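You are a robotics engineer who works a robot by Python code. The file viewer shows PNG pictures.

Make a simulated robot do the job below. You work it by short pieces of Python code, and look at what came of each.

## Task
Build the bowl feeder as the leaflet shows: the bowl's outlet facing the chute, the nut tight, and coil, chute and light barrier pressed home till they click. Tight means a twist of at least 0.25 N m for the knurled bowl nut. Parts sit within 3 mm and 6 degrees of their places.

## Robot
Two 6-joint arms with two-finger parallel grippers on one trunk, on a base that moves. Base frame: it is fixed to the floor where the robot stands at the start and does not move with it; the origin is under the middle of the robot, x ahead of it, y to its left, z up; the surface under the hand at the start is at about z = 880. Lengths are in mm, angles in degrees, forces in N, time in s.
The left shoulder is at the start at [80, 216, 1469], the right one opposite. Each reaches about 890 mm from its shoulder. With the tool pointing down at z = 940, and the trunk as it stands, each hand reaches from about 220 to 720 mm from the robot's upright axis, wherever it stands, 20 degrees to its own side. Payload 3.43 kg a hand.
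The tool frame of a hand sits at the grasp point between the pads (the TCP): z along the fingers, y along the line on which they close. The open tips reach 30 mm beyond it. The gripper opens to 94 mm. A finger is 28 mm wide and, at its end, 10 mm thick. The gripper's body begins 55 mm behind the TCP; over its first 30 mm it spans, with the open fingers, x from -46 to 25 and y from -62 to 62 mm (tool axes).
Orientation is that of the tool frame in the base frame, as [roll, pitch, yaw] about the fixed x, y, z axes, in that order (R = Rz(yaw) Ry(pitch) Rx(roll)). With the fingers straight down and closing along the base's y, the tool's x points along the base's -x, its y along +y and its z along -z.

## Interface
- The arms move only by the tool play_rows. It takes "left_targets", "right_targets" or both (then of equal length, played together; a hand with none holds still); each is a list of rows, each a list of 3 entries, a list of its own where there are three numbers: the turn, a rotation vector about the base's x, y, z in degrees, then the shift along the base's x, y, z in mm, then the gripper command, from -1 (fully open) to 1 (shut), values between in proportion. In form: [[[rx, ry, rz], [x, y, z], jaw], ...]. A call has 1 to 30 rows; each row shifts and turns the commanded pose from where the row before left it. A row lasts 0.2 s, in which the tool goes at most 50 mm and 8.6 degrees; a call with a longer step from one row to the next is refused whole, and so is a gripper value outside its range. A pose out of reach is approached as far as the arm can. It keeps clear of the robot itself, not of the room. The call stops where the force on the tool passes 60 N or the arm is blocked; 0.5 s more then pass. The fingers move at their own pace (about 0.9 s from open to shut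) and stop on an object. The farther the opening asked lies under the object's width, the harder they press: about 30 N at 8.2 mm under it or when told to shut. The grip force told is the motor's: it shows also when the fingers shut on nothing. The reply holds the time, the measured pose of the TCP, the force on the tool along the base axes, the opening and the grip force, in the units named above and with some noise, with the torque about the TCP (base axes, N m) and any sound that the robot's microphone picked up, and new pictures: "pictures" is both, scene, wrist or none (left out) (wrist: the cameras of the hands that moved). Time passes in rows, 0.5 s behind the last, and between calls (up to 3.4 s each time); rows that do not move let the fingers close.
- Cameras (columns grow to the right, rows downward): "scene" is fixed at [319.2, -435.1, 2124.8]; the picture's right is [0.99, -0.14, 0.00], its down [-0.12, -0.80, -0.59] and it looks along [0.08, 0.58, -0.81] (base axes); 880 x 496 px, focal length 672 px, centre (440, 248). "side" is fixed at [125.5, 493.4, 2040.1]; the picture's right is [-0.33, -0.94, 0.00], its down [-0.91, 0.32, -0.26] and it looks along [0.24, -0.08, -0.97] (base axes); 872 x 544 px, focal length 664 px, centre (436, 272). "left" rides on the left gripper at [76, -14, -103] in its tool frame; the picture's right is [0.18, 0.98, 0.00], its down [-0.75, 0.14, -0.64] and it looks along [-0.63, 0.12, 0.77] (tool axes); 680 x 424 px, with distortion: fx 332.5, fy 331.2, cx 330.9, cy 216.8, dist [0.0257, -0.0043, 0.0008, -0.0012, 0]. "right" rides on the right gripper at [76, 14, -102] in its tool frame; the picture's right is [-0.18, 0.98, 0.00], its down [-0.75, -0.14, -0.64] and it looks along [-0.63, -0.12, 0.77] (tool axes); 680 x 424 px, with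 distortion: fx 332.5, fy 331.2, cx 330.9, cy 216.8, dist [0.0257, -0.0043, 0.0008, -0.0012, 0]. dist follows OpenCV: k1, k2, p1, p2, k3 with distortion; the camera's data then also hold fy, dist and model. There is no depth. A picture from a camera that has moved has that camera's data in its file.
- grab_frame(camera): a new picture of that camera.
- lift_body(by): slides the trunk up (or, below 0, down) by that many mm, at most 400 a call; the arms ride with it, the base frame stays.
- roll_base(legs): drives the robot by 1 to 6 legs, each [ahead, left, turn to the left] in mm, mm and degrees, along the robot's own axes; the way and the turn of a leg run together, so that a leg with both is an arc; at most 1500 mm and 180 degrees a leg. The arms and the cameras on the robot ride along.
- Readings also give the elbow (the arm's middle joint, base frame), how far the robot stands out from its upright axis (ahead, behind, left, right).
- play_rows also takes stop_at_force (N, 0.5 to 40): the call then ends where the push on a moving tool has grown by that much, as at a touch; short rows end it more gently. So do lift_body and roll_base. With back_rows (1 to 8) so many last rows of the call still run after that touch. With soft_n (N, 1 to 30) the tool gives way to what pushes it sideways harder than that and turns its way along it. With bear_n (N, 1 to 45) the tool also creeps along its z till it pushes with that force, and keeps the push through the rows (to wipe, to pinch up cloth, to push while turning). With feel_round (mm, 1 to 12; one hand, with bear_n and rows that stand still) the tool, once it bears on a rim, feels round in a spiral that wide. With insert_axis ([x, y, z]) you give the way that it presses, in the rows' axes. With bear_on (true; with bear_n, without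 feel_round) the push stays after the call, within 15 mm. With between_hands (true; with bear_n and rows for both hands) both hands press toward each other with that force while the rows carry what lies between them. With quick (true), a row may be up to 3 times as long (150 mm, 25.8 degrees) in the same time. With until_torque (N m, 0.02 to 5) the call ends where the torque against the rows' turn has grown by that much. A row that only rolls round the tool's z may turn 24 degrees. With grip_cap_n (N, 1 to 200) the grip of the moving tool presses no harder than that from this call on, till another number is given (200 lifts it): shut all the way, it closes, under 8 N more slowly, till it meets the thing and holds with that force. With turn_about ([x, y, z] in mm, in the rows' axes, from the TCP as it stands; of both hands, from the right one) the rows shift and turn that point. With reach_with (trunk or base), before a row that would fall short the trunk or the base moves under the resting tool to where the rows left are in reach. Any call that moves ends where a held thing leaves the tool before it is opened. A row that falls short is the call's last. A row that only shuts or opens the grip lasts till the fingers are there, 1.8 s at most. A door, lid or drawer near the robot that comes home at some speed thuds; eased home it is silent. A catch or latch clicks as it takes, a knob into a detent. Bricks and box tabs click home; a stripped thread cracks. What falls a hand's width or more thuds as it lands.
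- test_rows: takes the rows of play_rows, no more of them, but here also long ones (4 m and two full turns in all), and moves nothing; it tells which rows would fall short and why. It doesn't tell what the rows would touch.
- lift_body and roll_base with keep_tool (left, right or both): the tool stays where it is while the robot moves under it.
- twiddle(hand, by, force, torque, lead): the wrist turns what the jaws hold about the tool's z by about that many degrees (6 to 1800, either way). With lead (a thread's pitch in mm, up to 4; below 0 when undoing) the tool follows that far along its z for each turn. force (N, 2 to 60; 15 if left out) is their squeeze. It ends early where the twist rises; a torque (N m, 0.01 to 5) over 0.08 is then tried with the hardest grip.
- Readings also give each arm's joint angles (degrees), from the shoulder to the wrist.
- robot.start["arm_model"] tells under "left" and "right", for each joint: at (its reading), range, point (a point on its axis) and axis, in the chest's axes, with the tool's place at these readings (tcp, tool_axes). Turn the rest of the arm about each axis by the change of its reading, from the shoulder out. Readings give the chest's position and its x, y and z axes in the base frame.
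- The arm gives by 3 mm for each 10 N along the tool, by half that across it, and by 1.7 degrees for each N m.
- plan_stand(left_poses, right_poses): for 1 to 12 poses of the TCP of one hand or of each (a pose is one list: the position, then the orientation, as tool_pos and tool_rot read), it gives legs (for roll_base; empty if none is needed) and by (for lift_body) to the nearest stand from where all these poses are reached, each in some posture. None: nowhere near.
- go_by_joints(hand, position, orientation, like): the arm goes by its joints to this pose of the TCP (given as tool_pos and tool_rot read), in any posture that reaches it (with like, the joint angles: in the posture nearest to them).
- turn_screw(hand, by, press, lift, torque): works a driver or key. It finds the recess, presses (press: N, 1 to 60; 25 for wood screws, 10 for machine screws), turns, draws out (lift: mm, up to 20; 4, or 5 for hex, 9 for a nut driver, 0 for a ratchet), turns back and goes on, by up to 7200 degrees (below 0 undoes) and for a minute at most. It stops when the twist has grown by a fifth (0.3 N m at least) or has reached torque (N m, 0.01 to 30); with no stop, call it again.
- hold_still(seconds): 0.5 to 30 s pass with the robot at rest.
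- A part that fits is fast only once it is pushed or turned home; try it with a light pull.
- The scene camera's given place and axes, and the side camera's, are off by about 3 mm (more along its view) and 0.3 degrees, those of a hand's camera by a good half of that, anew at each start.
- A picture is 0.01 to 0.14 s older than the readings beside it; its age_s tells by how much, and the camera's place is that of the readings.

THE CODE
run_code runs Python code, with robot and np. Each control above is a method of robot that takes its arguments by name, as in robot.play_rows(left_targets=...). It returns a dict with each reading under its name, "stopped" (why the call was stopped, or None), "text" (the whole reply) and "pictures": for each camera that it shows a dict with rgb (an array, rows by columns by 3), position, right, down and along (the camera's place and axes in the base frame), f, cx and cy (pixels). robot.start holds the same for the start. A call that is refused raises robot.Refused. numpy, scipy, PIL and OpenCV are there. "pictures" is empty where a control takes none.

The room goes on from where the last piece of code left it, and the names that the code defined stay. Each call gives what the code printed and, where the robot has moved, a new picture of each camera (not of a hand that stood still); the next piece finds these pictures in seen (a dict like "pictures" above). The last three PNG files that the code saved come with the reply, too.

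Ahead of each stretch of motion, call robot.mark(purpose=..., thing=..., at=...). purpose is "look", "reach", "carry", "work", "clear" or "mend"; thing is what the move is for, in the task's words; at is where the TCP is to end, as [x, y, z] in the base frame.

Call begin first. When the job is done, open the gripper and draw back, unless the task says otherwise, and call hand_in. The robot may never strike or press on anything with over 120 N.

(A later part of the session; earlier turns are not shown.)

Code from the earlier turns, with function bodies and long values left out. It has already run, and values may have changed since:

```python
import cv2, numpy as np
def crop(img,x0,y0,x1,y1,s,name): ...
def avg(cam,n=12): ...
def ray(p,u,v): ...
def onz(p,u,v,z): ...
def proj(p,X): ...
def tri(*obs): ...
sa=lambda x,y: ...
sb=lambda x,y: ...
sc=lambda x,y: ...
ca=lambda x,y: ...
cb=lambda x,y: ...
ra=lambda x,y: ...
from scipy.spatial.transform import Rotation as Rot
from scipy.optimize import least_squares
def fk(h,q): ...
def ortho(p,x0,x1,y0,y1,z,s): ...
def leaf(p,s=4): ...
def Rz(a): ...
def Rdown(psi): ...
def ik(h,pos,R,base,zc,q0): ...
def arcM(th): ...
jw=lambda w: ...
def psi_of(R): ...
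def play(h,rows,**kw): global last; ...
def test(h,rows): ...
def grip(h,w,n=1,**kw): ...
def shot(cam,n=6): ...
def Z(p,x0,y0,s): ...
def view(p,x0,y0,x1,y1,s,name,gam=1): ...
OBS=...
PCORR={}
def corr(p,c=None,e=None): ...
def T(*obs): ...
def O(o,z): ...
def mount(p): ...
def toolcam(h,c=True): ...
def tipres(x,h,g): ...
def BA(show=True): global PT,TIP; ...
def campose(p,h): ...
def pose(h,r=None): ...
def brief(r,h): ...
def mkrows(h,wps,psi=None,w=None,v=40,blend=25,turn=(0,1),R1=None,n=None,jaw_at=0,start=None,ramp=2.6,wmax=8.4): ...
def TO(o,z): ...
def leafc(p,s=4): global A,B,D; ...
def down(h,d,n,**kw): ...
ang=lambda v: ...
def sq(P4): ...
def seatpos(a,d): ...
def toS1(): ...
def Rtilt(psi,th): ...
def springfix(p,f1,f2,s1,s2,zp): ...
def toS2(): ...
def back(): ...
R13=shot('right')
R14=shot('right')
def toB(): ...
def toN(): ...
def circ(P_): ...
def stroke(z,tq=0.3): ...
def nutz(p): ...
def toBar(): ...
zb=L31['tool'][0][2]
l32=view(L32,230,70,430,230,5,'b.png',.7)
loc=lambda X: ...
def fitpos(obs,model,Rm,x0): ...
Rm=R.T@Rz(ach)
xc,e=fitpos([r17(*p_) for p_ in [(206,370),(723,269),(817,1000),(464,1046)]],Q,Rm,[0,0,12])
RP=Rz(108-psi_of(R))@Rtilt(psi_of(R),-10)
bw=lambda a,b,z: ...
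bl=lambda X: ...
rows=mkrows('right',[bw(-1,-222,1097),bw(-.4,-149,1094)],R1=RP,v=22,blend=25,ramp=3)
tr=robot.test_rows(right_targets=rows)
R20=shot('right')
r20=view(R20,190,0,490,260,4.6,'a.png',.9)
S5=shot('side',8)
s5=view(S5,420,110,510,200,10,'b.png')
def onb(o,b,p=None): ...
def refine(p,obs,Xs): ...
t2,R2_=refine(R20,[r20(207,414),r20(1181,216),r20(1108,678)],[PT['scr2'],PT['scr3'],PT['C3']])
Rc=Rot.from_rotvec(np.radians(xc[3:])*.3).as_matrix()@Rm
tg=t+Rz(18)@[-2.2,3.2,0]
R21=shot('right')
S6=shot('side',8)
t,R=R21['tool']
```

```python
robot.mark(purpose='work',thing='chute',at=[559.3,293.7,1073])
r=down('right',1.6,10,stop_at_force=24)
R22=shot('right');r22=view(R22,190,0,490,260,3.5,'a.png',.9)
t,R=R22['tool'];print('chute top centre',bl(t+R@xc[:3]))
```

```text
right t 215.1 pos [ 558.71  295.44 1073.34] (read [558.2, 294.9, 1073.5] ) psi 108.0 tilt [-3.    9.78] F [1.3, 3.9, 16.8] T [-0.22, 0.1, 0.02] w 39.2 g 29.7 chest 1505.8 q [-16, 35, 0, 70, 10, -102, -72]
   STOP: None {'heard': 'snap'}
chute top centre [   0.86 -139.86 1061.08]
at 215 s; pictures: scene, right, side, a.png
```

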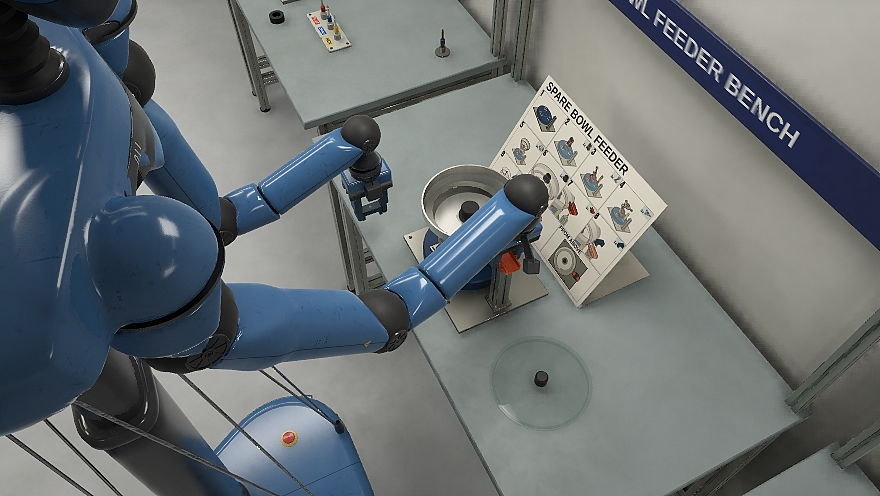

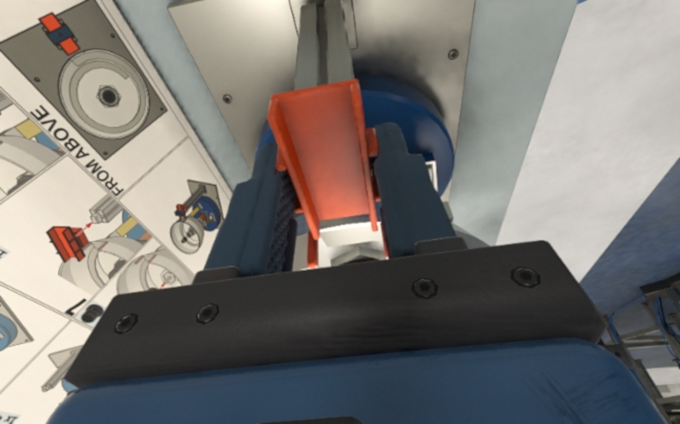

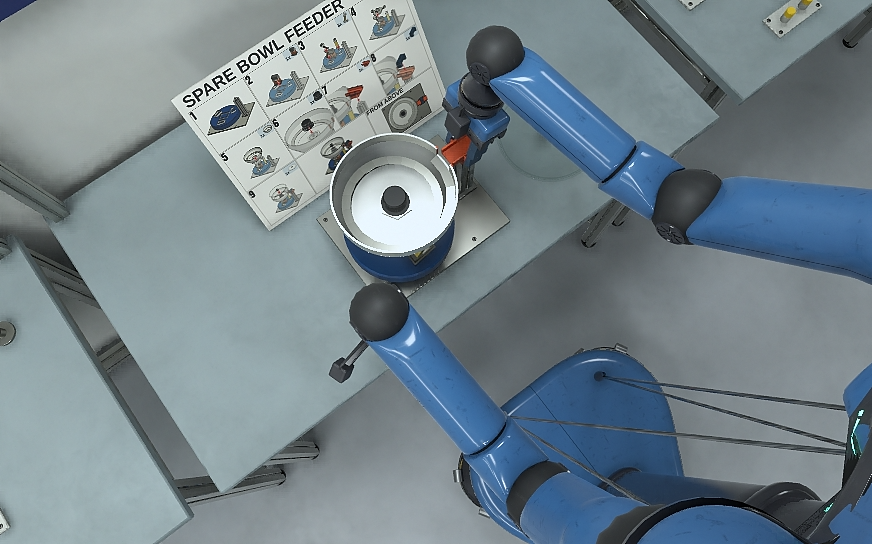

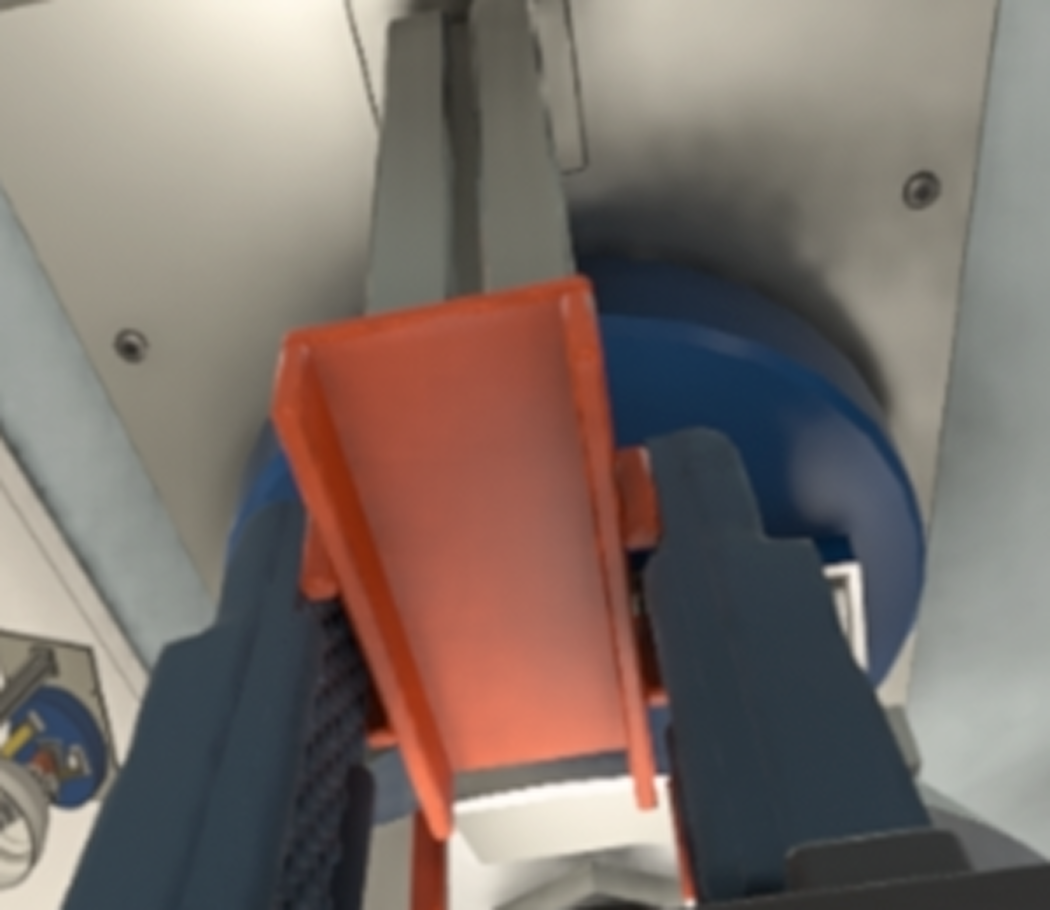

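```python
z0=pose('right')[0][2]
r=play('right',[[[0,0,0],[0,0,d],1] for d in (3,4,3,1.5,.9,0,0)])
p0=pose('right')[0];fz=r['right_mean force'][2]
if abs(p0[2]-z0)<1.6 and fz<-2:
    LP=T(*OBS['lid'],(R13,321.5,155.5),(R14,321,201))[0];print(LP)
    robot.mark(purpose='clear',thing='chute',at=[LP[0],LP[1],965])
    r=play('right',[[[0,0,0],[0,0,-2.2],1],[[0,0,0],[0,0,0],jw(56)]])
    rows=mkrows('right',[bw(0,-152,1102),bw(-3,-215,1100),[LP[0],LP[1],990],[LP[0],LP[1],965]],psi=40,v=32,blend=22,turn=(.3,1))
    tr=robot.test_rows(right_targets=rows);print(len(rows),tr['text'])
    r=play('right',rows)
    S7=shot('side',8);s7=view(S7,420,110,510,200,10,'a.png')
    C12=shot('scene',8);c12=view(C12,465,220,555,310,10,'b.png')
```

```text
right t 216.6 pos [ 558.73  295.41 1073.32] (read [558.3, 294.9, 1073.5] ) psi 108.0 tilt [-3.05  9.76] F [2.35, 4.27, -5.99] T [0.09, -0.18, 0.01] w 39.2 g 30.4 chest 1506.0 q [-16, 34, 0, 71, 10, -102, -72]
[606.11 102.57 908.64]
right t 217.7 pos [ 558.27  292.99 1074.16] (read [556.4, 292.9, 1074.8] ) psi 107.9 tilt [-2.95  9.74] F [0.3, -0.3, 0.4] T [-0.04, 0.02, 0.02] w 56.0 g 0.1 chest 1505.9 q [-16, 34, 0, 71, 10, -102, -72]
14 every row is in reach
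right t 220.8 pos [606.12 102.97 964.81] (read [606.4, 102.7, 965.0] ) psi 39.9 tilt [-0.11 -0.08] F [0.4, 0.5, 0.1] T [0.02, 0.0, 0.0] w 56.0 g 0.1 chest 1505.9 q [1, 28, 0, 63, 0, -91, -24]
at 221 s; pictures: scene, right, side, a.png, b.png
```

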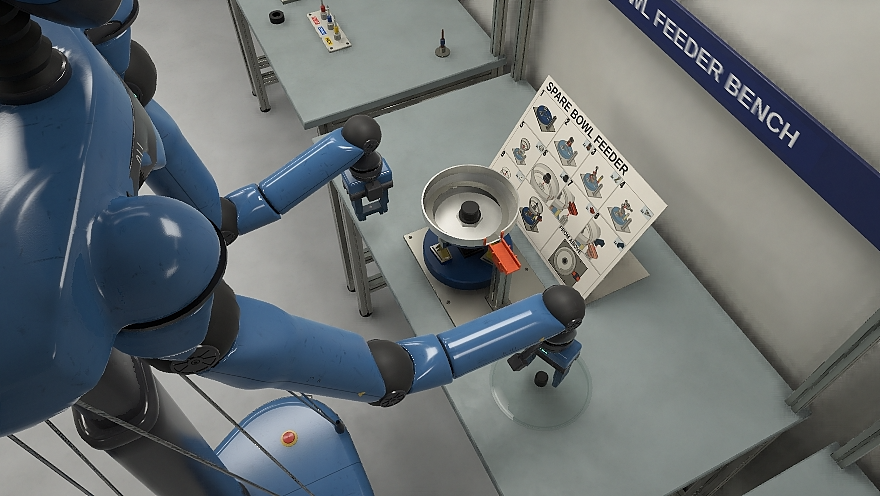

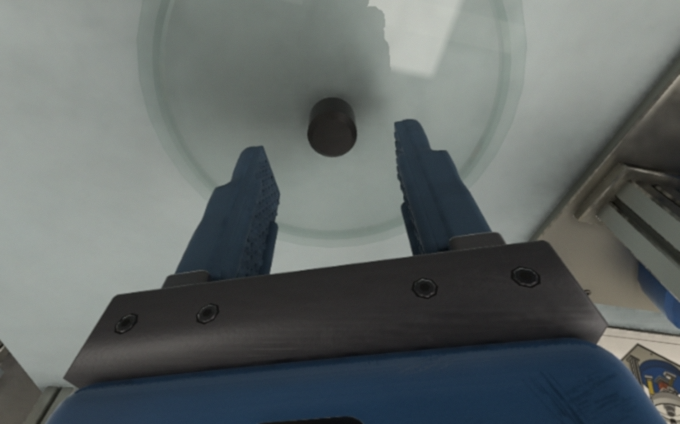

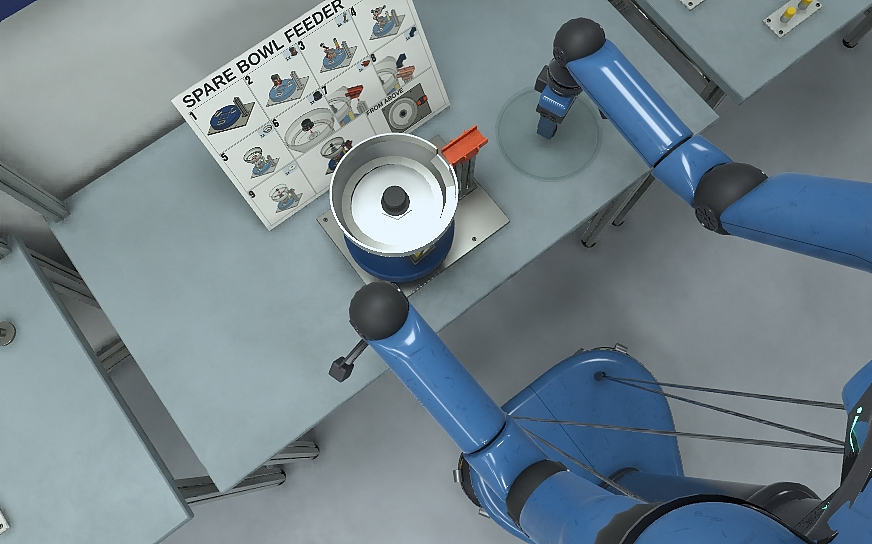

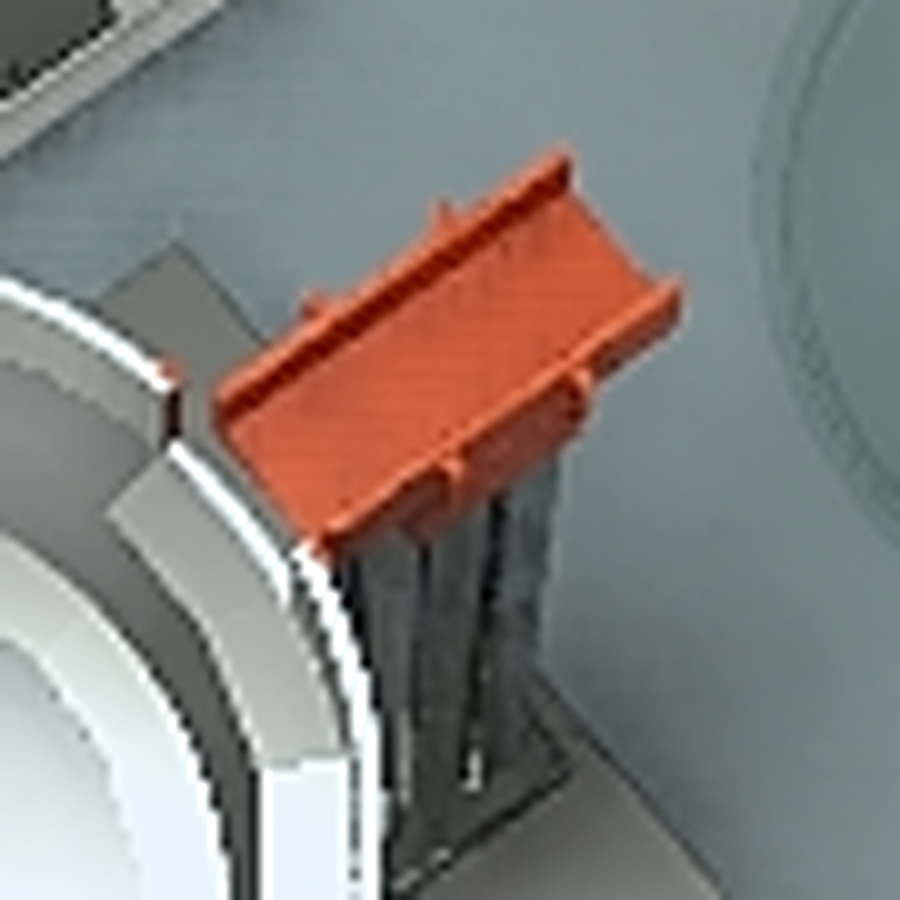

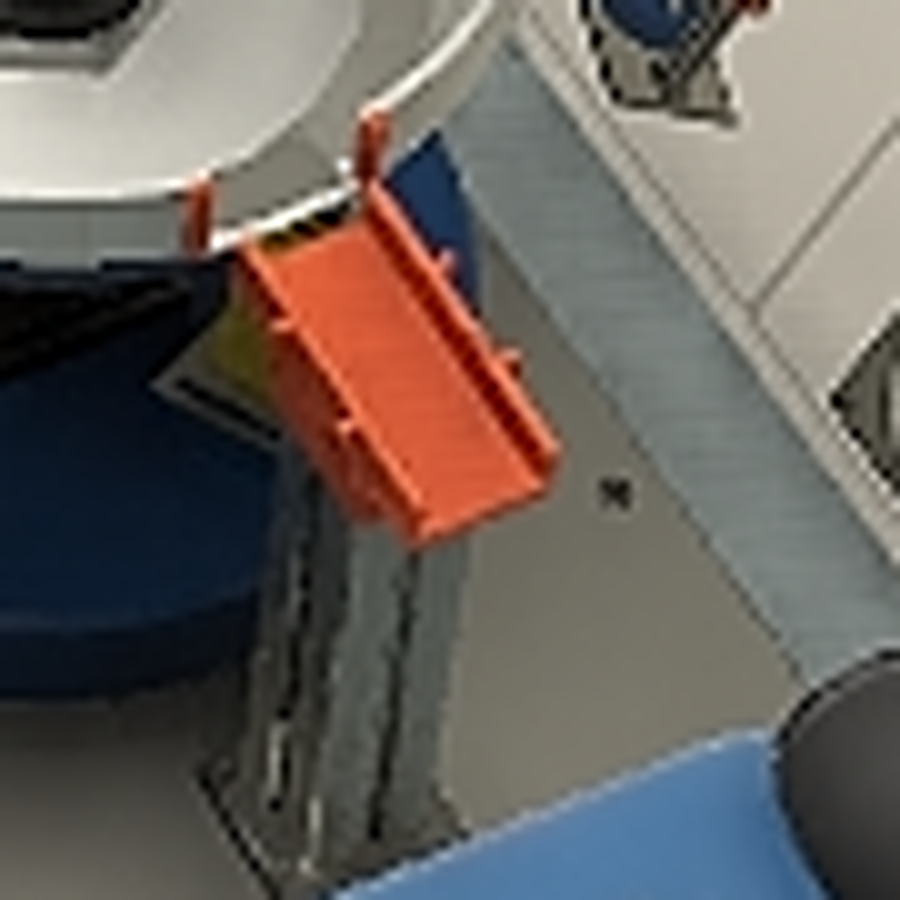

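```python
cc_=[T(a_,b_) for a_,b_ in [(s7(565,146),c12(562,452)),(s7(686,286),c12(420,520)),(s7(441,203),c12(520,352)),(s7(310,295),c12(452,253)),(s7(588,380),c12(338,430)),(s7(458,472),c12(275,328))]]
print([bl(c[0]) for c in cc_])
bt=np.mean([TO(l32(*x),zb-905.3) for x in [(474,570)]],0);print('dot in tool',bt,[TO(l32(*x),zb-878.7) for x in [(234,268),(313,280),(679,348),(753,363)]])
robot.mark(purpose='carry',thing='light barrier',at=bw(0,-142,1085).tolist())
rows=mkrows('left',[bw(-172,50,1028),bw(-148,-97,1055),bw(-88,-150,1095),bw(-55,-147,1110),bw(0,-143,1109)],psi=-72,v=28,blend=25,ramp=3)
tr=robot.test_rows(left_targets=rows);print(len(rows),tr['text'])
if 'every row' in tr['text']:
    r=play('left',rows)
    L33=shot('left');l33=view(L33,220,10,450,230,5.5,'a.png',.9);print(bl(L33['tool'][0]))
    C13=shot('scene',8);c13=view(C13,465,205,555,295,8,'b.png')
```

```text
[array([  16.09, -178.01, 1061.68]), array([ -15.03, -178.78, 1059.96]), array([  19.63, -155.18, 1063.64]), array([  19.66, -128.59, 1063.41]), array([ -19.64, -155.09, 1062.54]), array([ -19.34, -128.75, 1062.67])]
dot in tool [-0.31  0.09 12.42] [array([  9.65, -23.55,  39.02]), array([  9.85, -16.57,  39.02]), array([ 9.56, 17.15, 39.02]), array([ 9.37, 24.26, 39.02])]
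18 every row is in reach
left t 224.8 pos [ 557.23  295.7  1108.39] (read [558.3, 295.8, 1109.3] ) psi -72.1 tilt [-0.01  0.  ] F [0.5, -0.5, -0.7] T [0.05, 0.0, 0.01] w 46.0 g 29.8 chest 1505.9 q [-24, 42, 0, 65, 0, -107, -65]
[  -0.93 -143.02 1108.39]
at 225 s; pictures: scene, left, side, a.png, b.png
```

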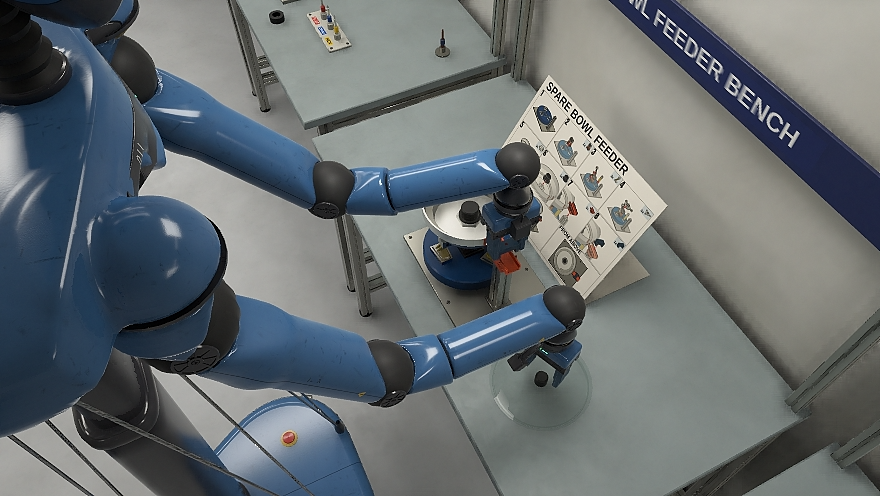

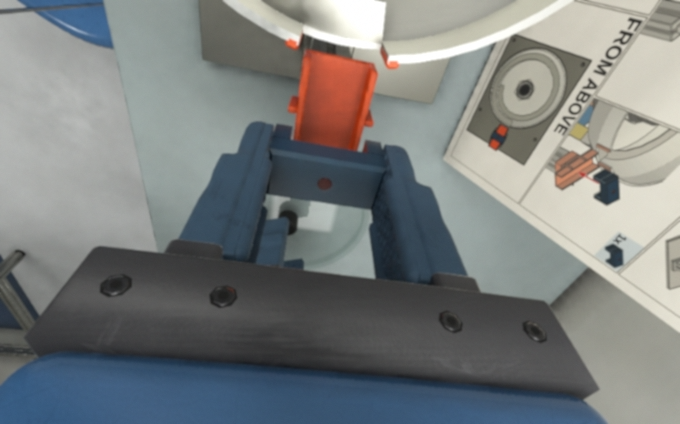

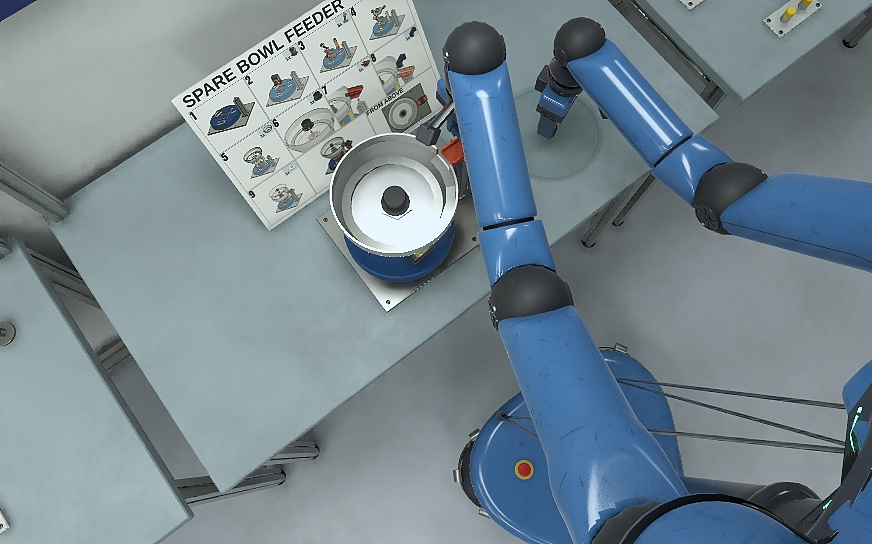

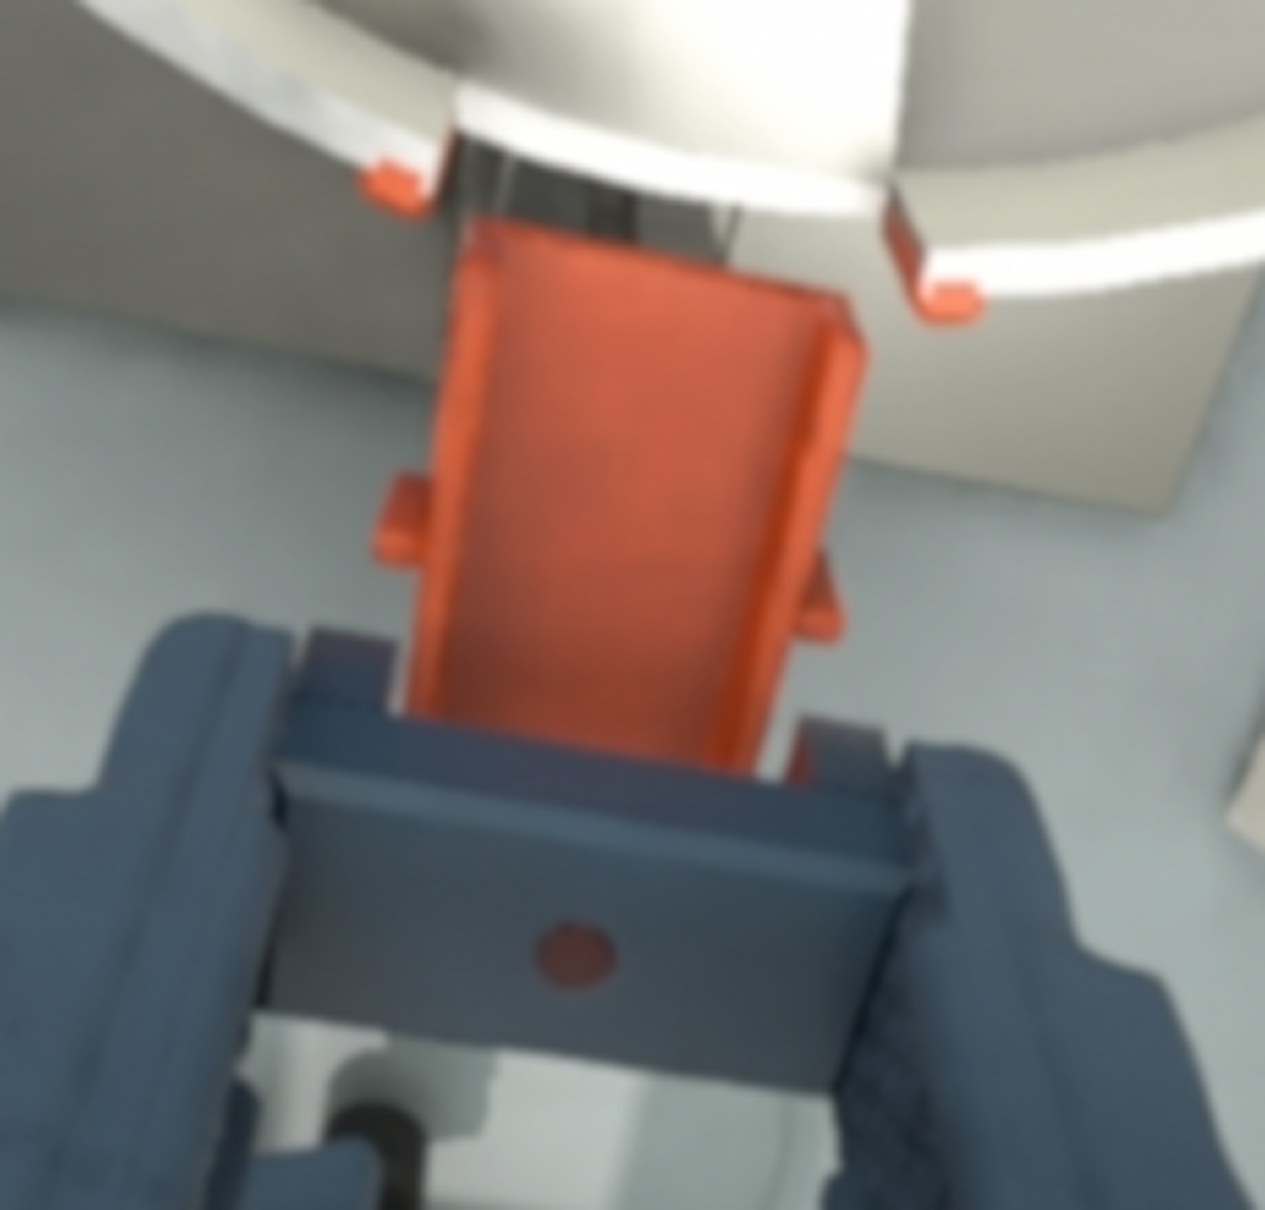

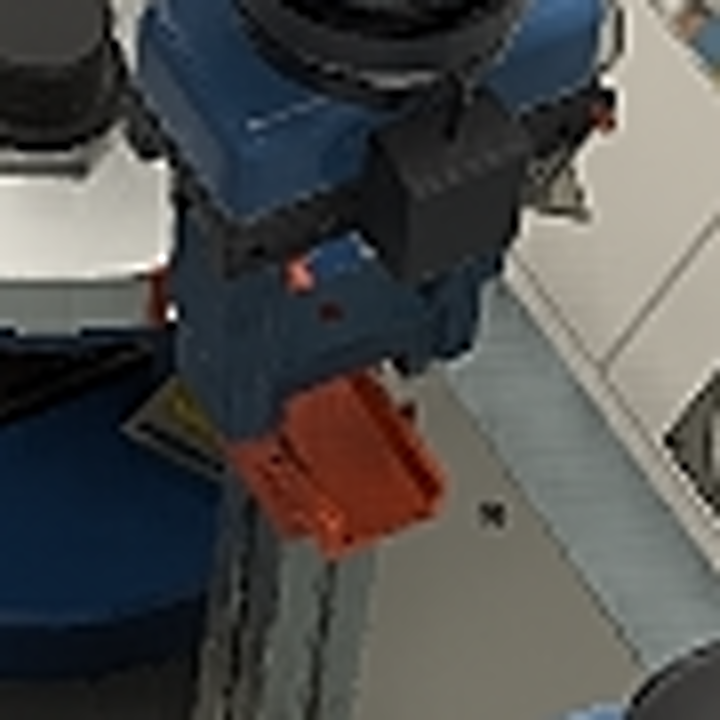

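```python
zt=L33['tool'][0][2]-1061.2
W=np.array([TO(l33(*x),zt) for x in [(455,258),(870,345),(372,562),(843,645),(407,712),(757,772)]]);print(W[:,:2])
cx=np.mean([W[:2,0].mean()-36.6,W[2:4,0].mean()-11.6]);cy=W[2:,1].mean();print(cx,cy,'yaw',np.degrees(np.arctan2(W[1,0]-W[0,0]+W[3,0]-W[2,0],W[1,1]-W[0,1]+W[3,1]-W[2,1])))
t,R=L33['tool'];tg=t+R@[cx+.35,cy-.25,0];print(bl(tg))
assert np.linalg.norm(tg-t)<4
r=play('left',mkrows('left',[[tg[0],tg[1],1104.5],[tg[0],tg[1],1084]],v=2.8,blend=2,ramp=1.3),stop_at_force=4)
L34=shot('left');l34=view(L34,220,10,450,230,5.5,'a.png',.9);print(bl(L34['tool'][0]))
```

```text
[[ 36.84 -16.14]
 [ 36.72  16.14]
 [ 12.26 -19.81]
 [ 12.53  20.73]
 [ -0.77 -15.36]
 [ -0.73  16.38]]
0.48734485837769714 0.48570406440321445 yaw 0.11283082733221558
[  -0.69 -142.19 1108.39]
left t 227.4 pos [ 557.32  295.95 1087.46] (read [558.4, 295.7, 1087.8] ) psi -72.2 tilt [0.03 0.05] F [-0.3, 0.0, -1.9] T [0.1, -0.02, 0.01] w 46.0 g 30.2 chest 1505.9 q [-24, 41, 0, 62, 0, -103, -65]
   STOP: stopped in row 10 (left hand): the force on the tool changed by as much as was asked; the commanded pose now lies on the row's line, as far along as the tool got {'heard': 'snap', 'stopped in row 10 (left hand)': "the force on the tool changed by as much as was asked; the commanded pose now lies on the row's line, as far along as the tool got"}
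[  -0.78 -142.82 1087.46]
at 227 s; pictures: scene, left, side, a.png
```

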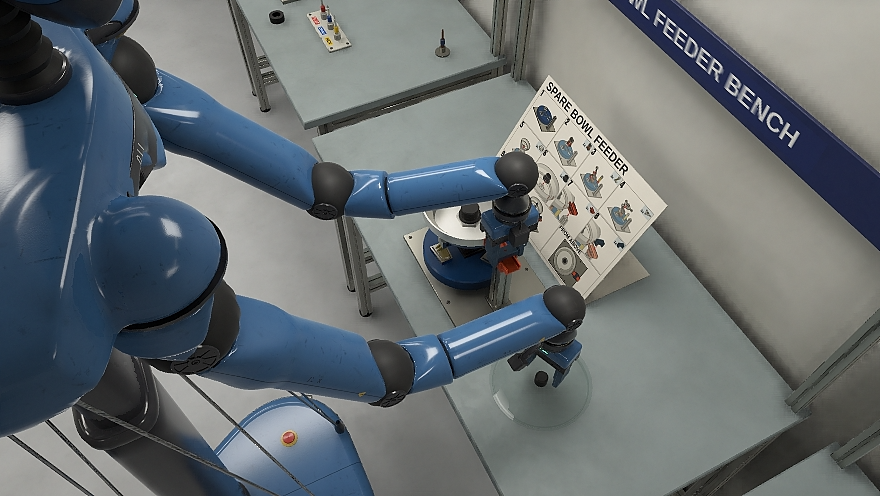

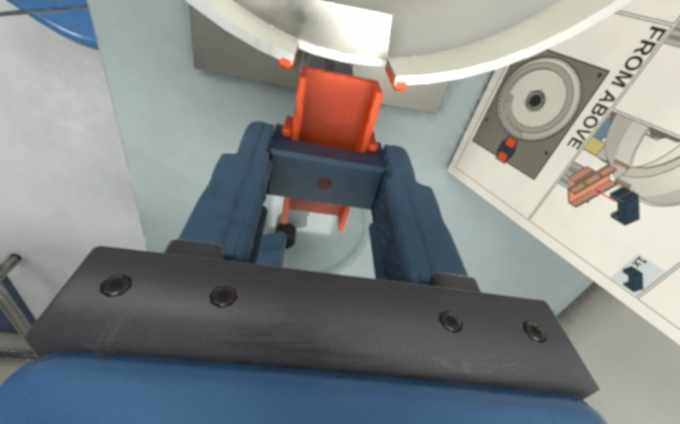

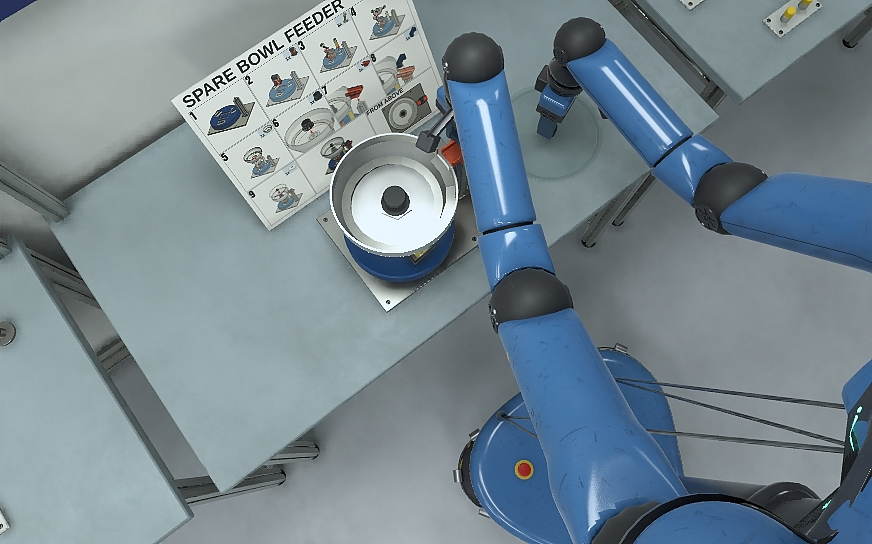

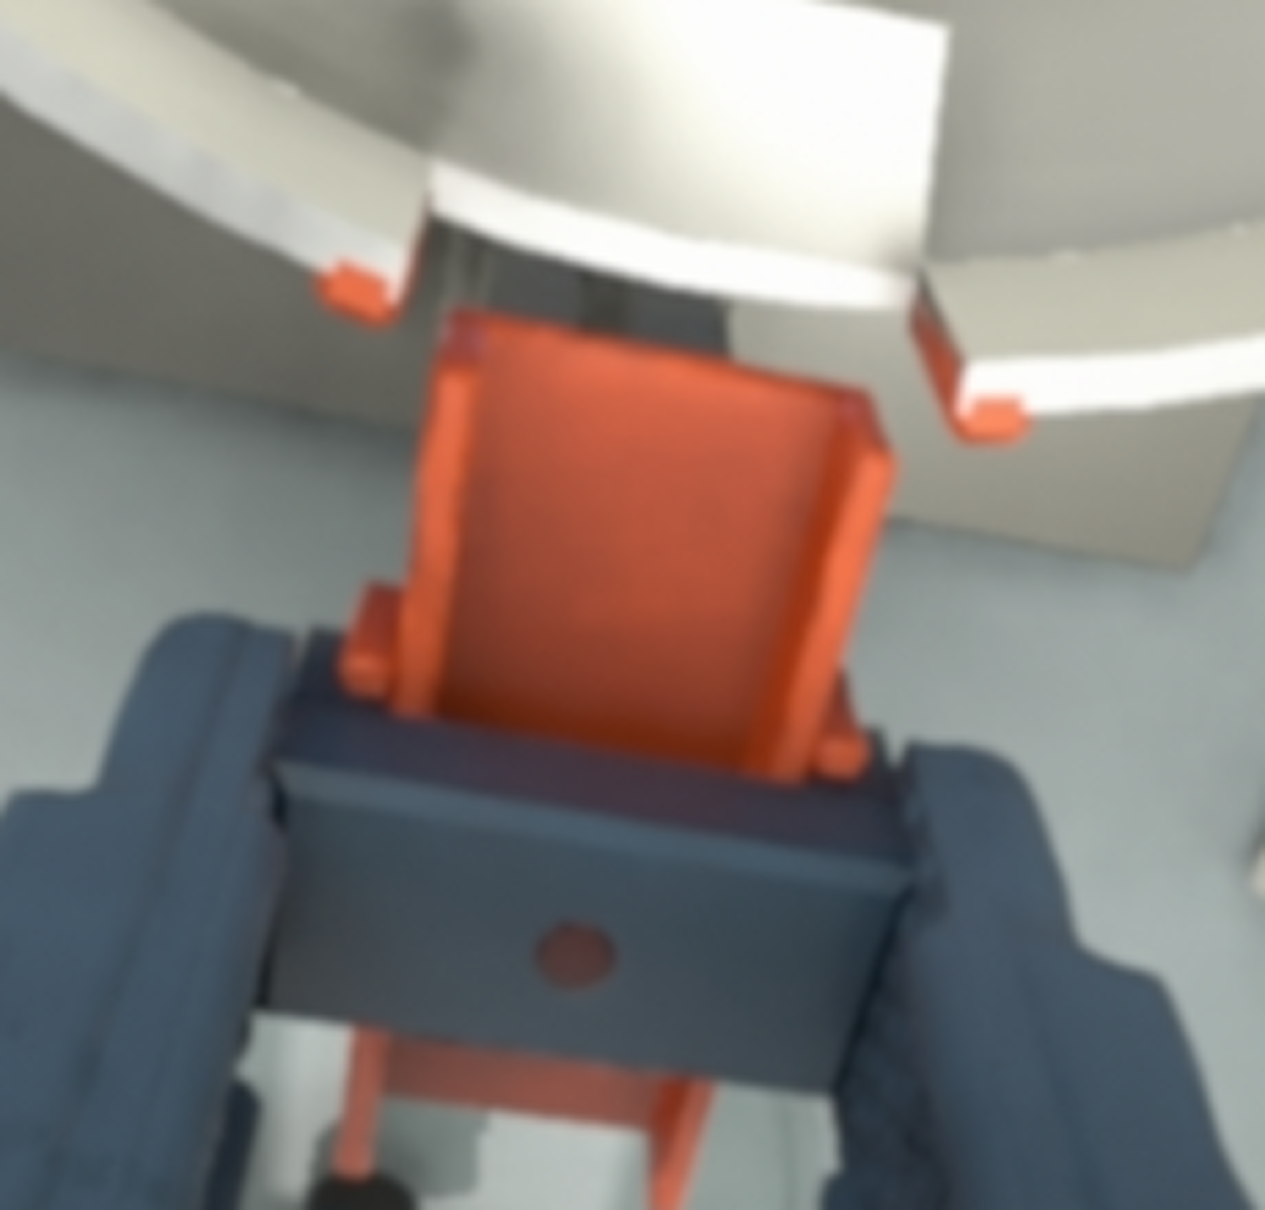

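```python
robot.mark(purpose='work',thing='light barrier',at=[557.3,296,1087])
r=down('left',1.6,5,stop_at_force=16)
z0=pose('left')[0][2];f0=r['left_contact_force'][2]
up=(f0+4)*.56
r=play('left',[[[0,0,0],[0,0,up*k],1] for k in (.28,.35,.24,.13,0,0)])
print(pose('left')[0][2]-z0)
L35=shot('left');view(L35,220,10,450,230,4,'a.png',.9)
```

```text
left t 228.6 pos [ 557.11  296.89 1086.6 ] (read [558.3, 295.6, 1087.8] ) psi -72.2 tilt [0.13 0.24] F [0.0, 2.0, 12.2] T [0.1, 0.1, 0.0] w 46.0 g 29.8 chest 1506.6 q [-24, 41, 0, 62, 0, -103, -65]
left t 229.9 pos [ 557.31  295.93 1086.3 ] (read [558.4, 295.6, 1087.8] ) psi -72.1 tilt [0.04 0.1 ] F [-0.53, 1.94, -3.16] T [0.09, -0.02, 0.02] w 46.0 g 30.2 chest 1506.7 q [-24, 41, 0, 62, 0, -103, -65]
-0.29603716241217626
at 230 s; pictures: scene, side, a.png
```

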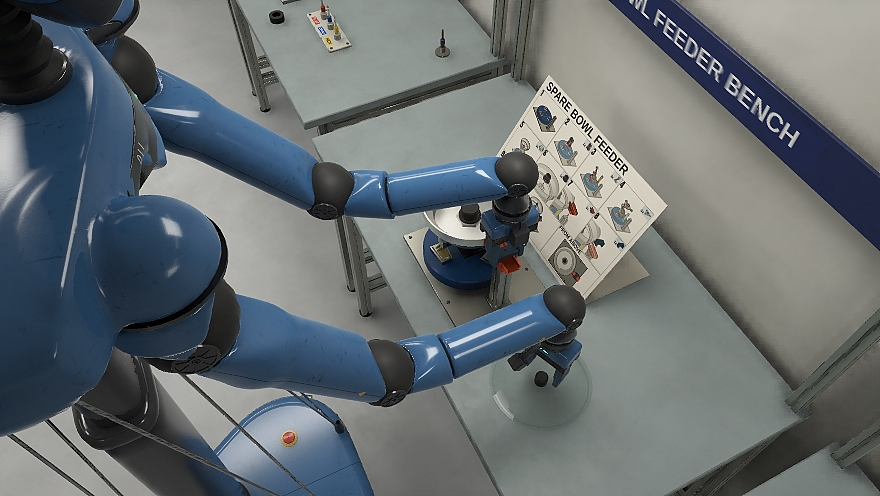

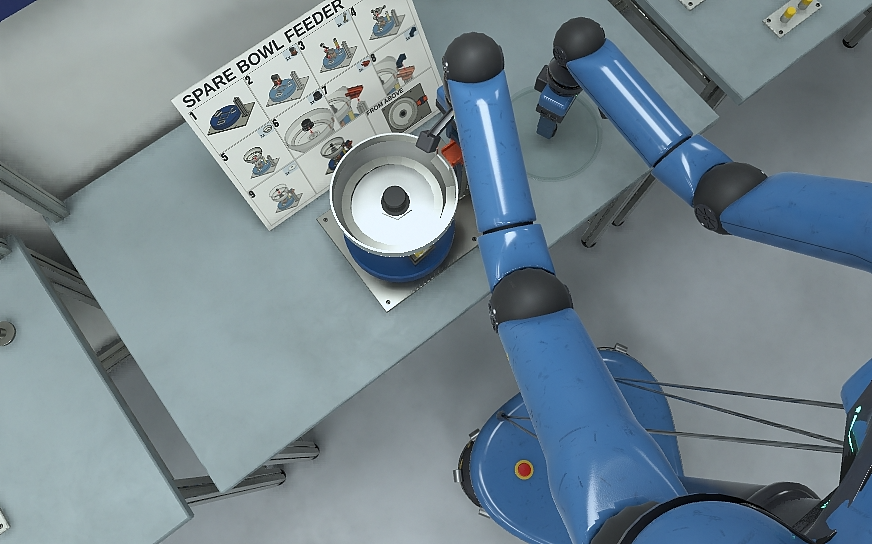

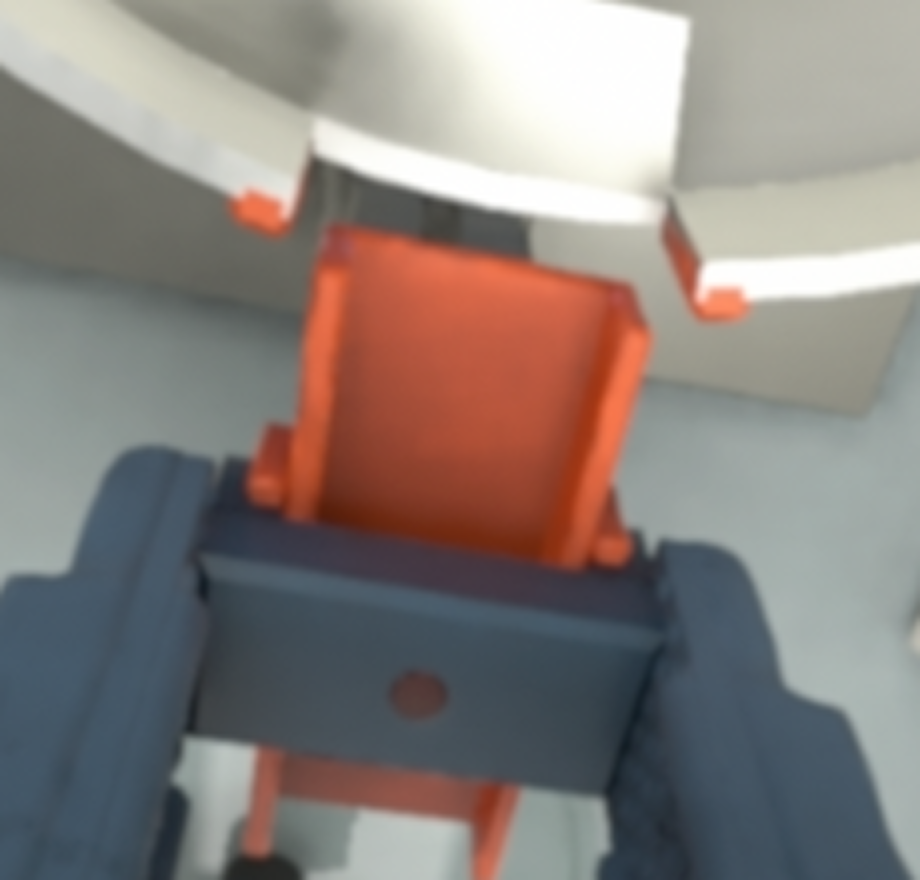

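```python
def outL(): return mkrows('left',[bw(-1,-144,1116),bw(-72,-170,1113),bw(-165,-105,1048),bw(-215,30,1022),bw(-215,170,1015)],v=38,blend=20)
tr=robot.test_rows(left_targets=outL());print(tr['text'])
if 'every row' in tr['text']:
    robot.mark(purpose='clear',thing='light barrier',at=bw(-215,170,1015).tolist())
    r=play('left',[[[0,0,0],[0,0,-1],1],[[0,0,0],[0,0,0],jw(60)]])
    r=play('left',outL())
R23=shot('right',10);r23=view(R23,110,0,560,270,3.4,'a.png',1.3)
S8=shot('side',10);s8=view(S8,320,70,620,270,5,'b.png')
```

```text
every row is in reach
left t 231.6 pos [ 557.29  296.97 1085.56] (read [558.5, 294.5, 1086.6] ) psi -72.1 tilt [-0.09  0.15] F [-0.7, 1.1, -0.2] T [-0.02, 0.01, 0.01] w 60.2 g 0.0 chest 1506.2 q [-25, 41, 0, 62, 0, -103, -65]
left t 235.8 pos [ 256.59  524.98 1017.36] (read [256.2, 525.6, 1017.4] ) psi -72.2 tilt [-0.07  0.17] F [-0.5, -0.5, 0.6] T [0.03, 0.0, -0.04] w 60.2 g 0.0 chest 1506.2 q [12, -4, 0, 116, 0, -111, -102]
at 236 s; pictures: scene, left, side, a.png, b.png
```

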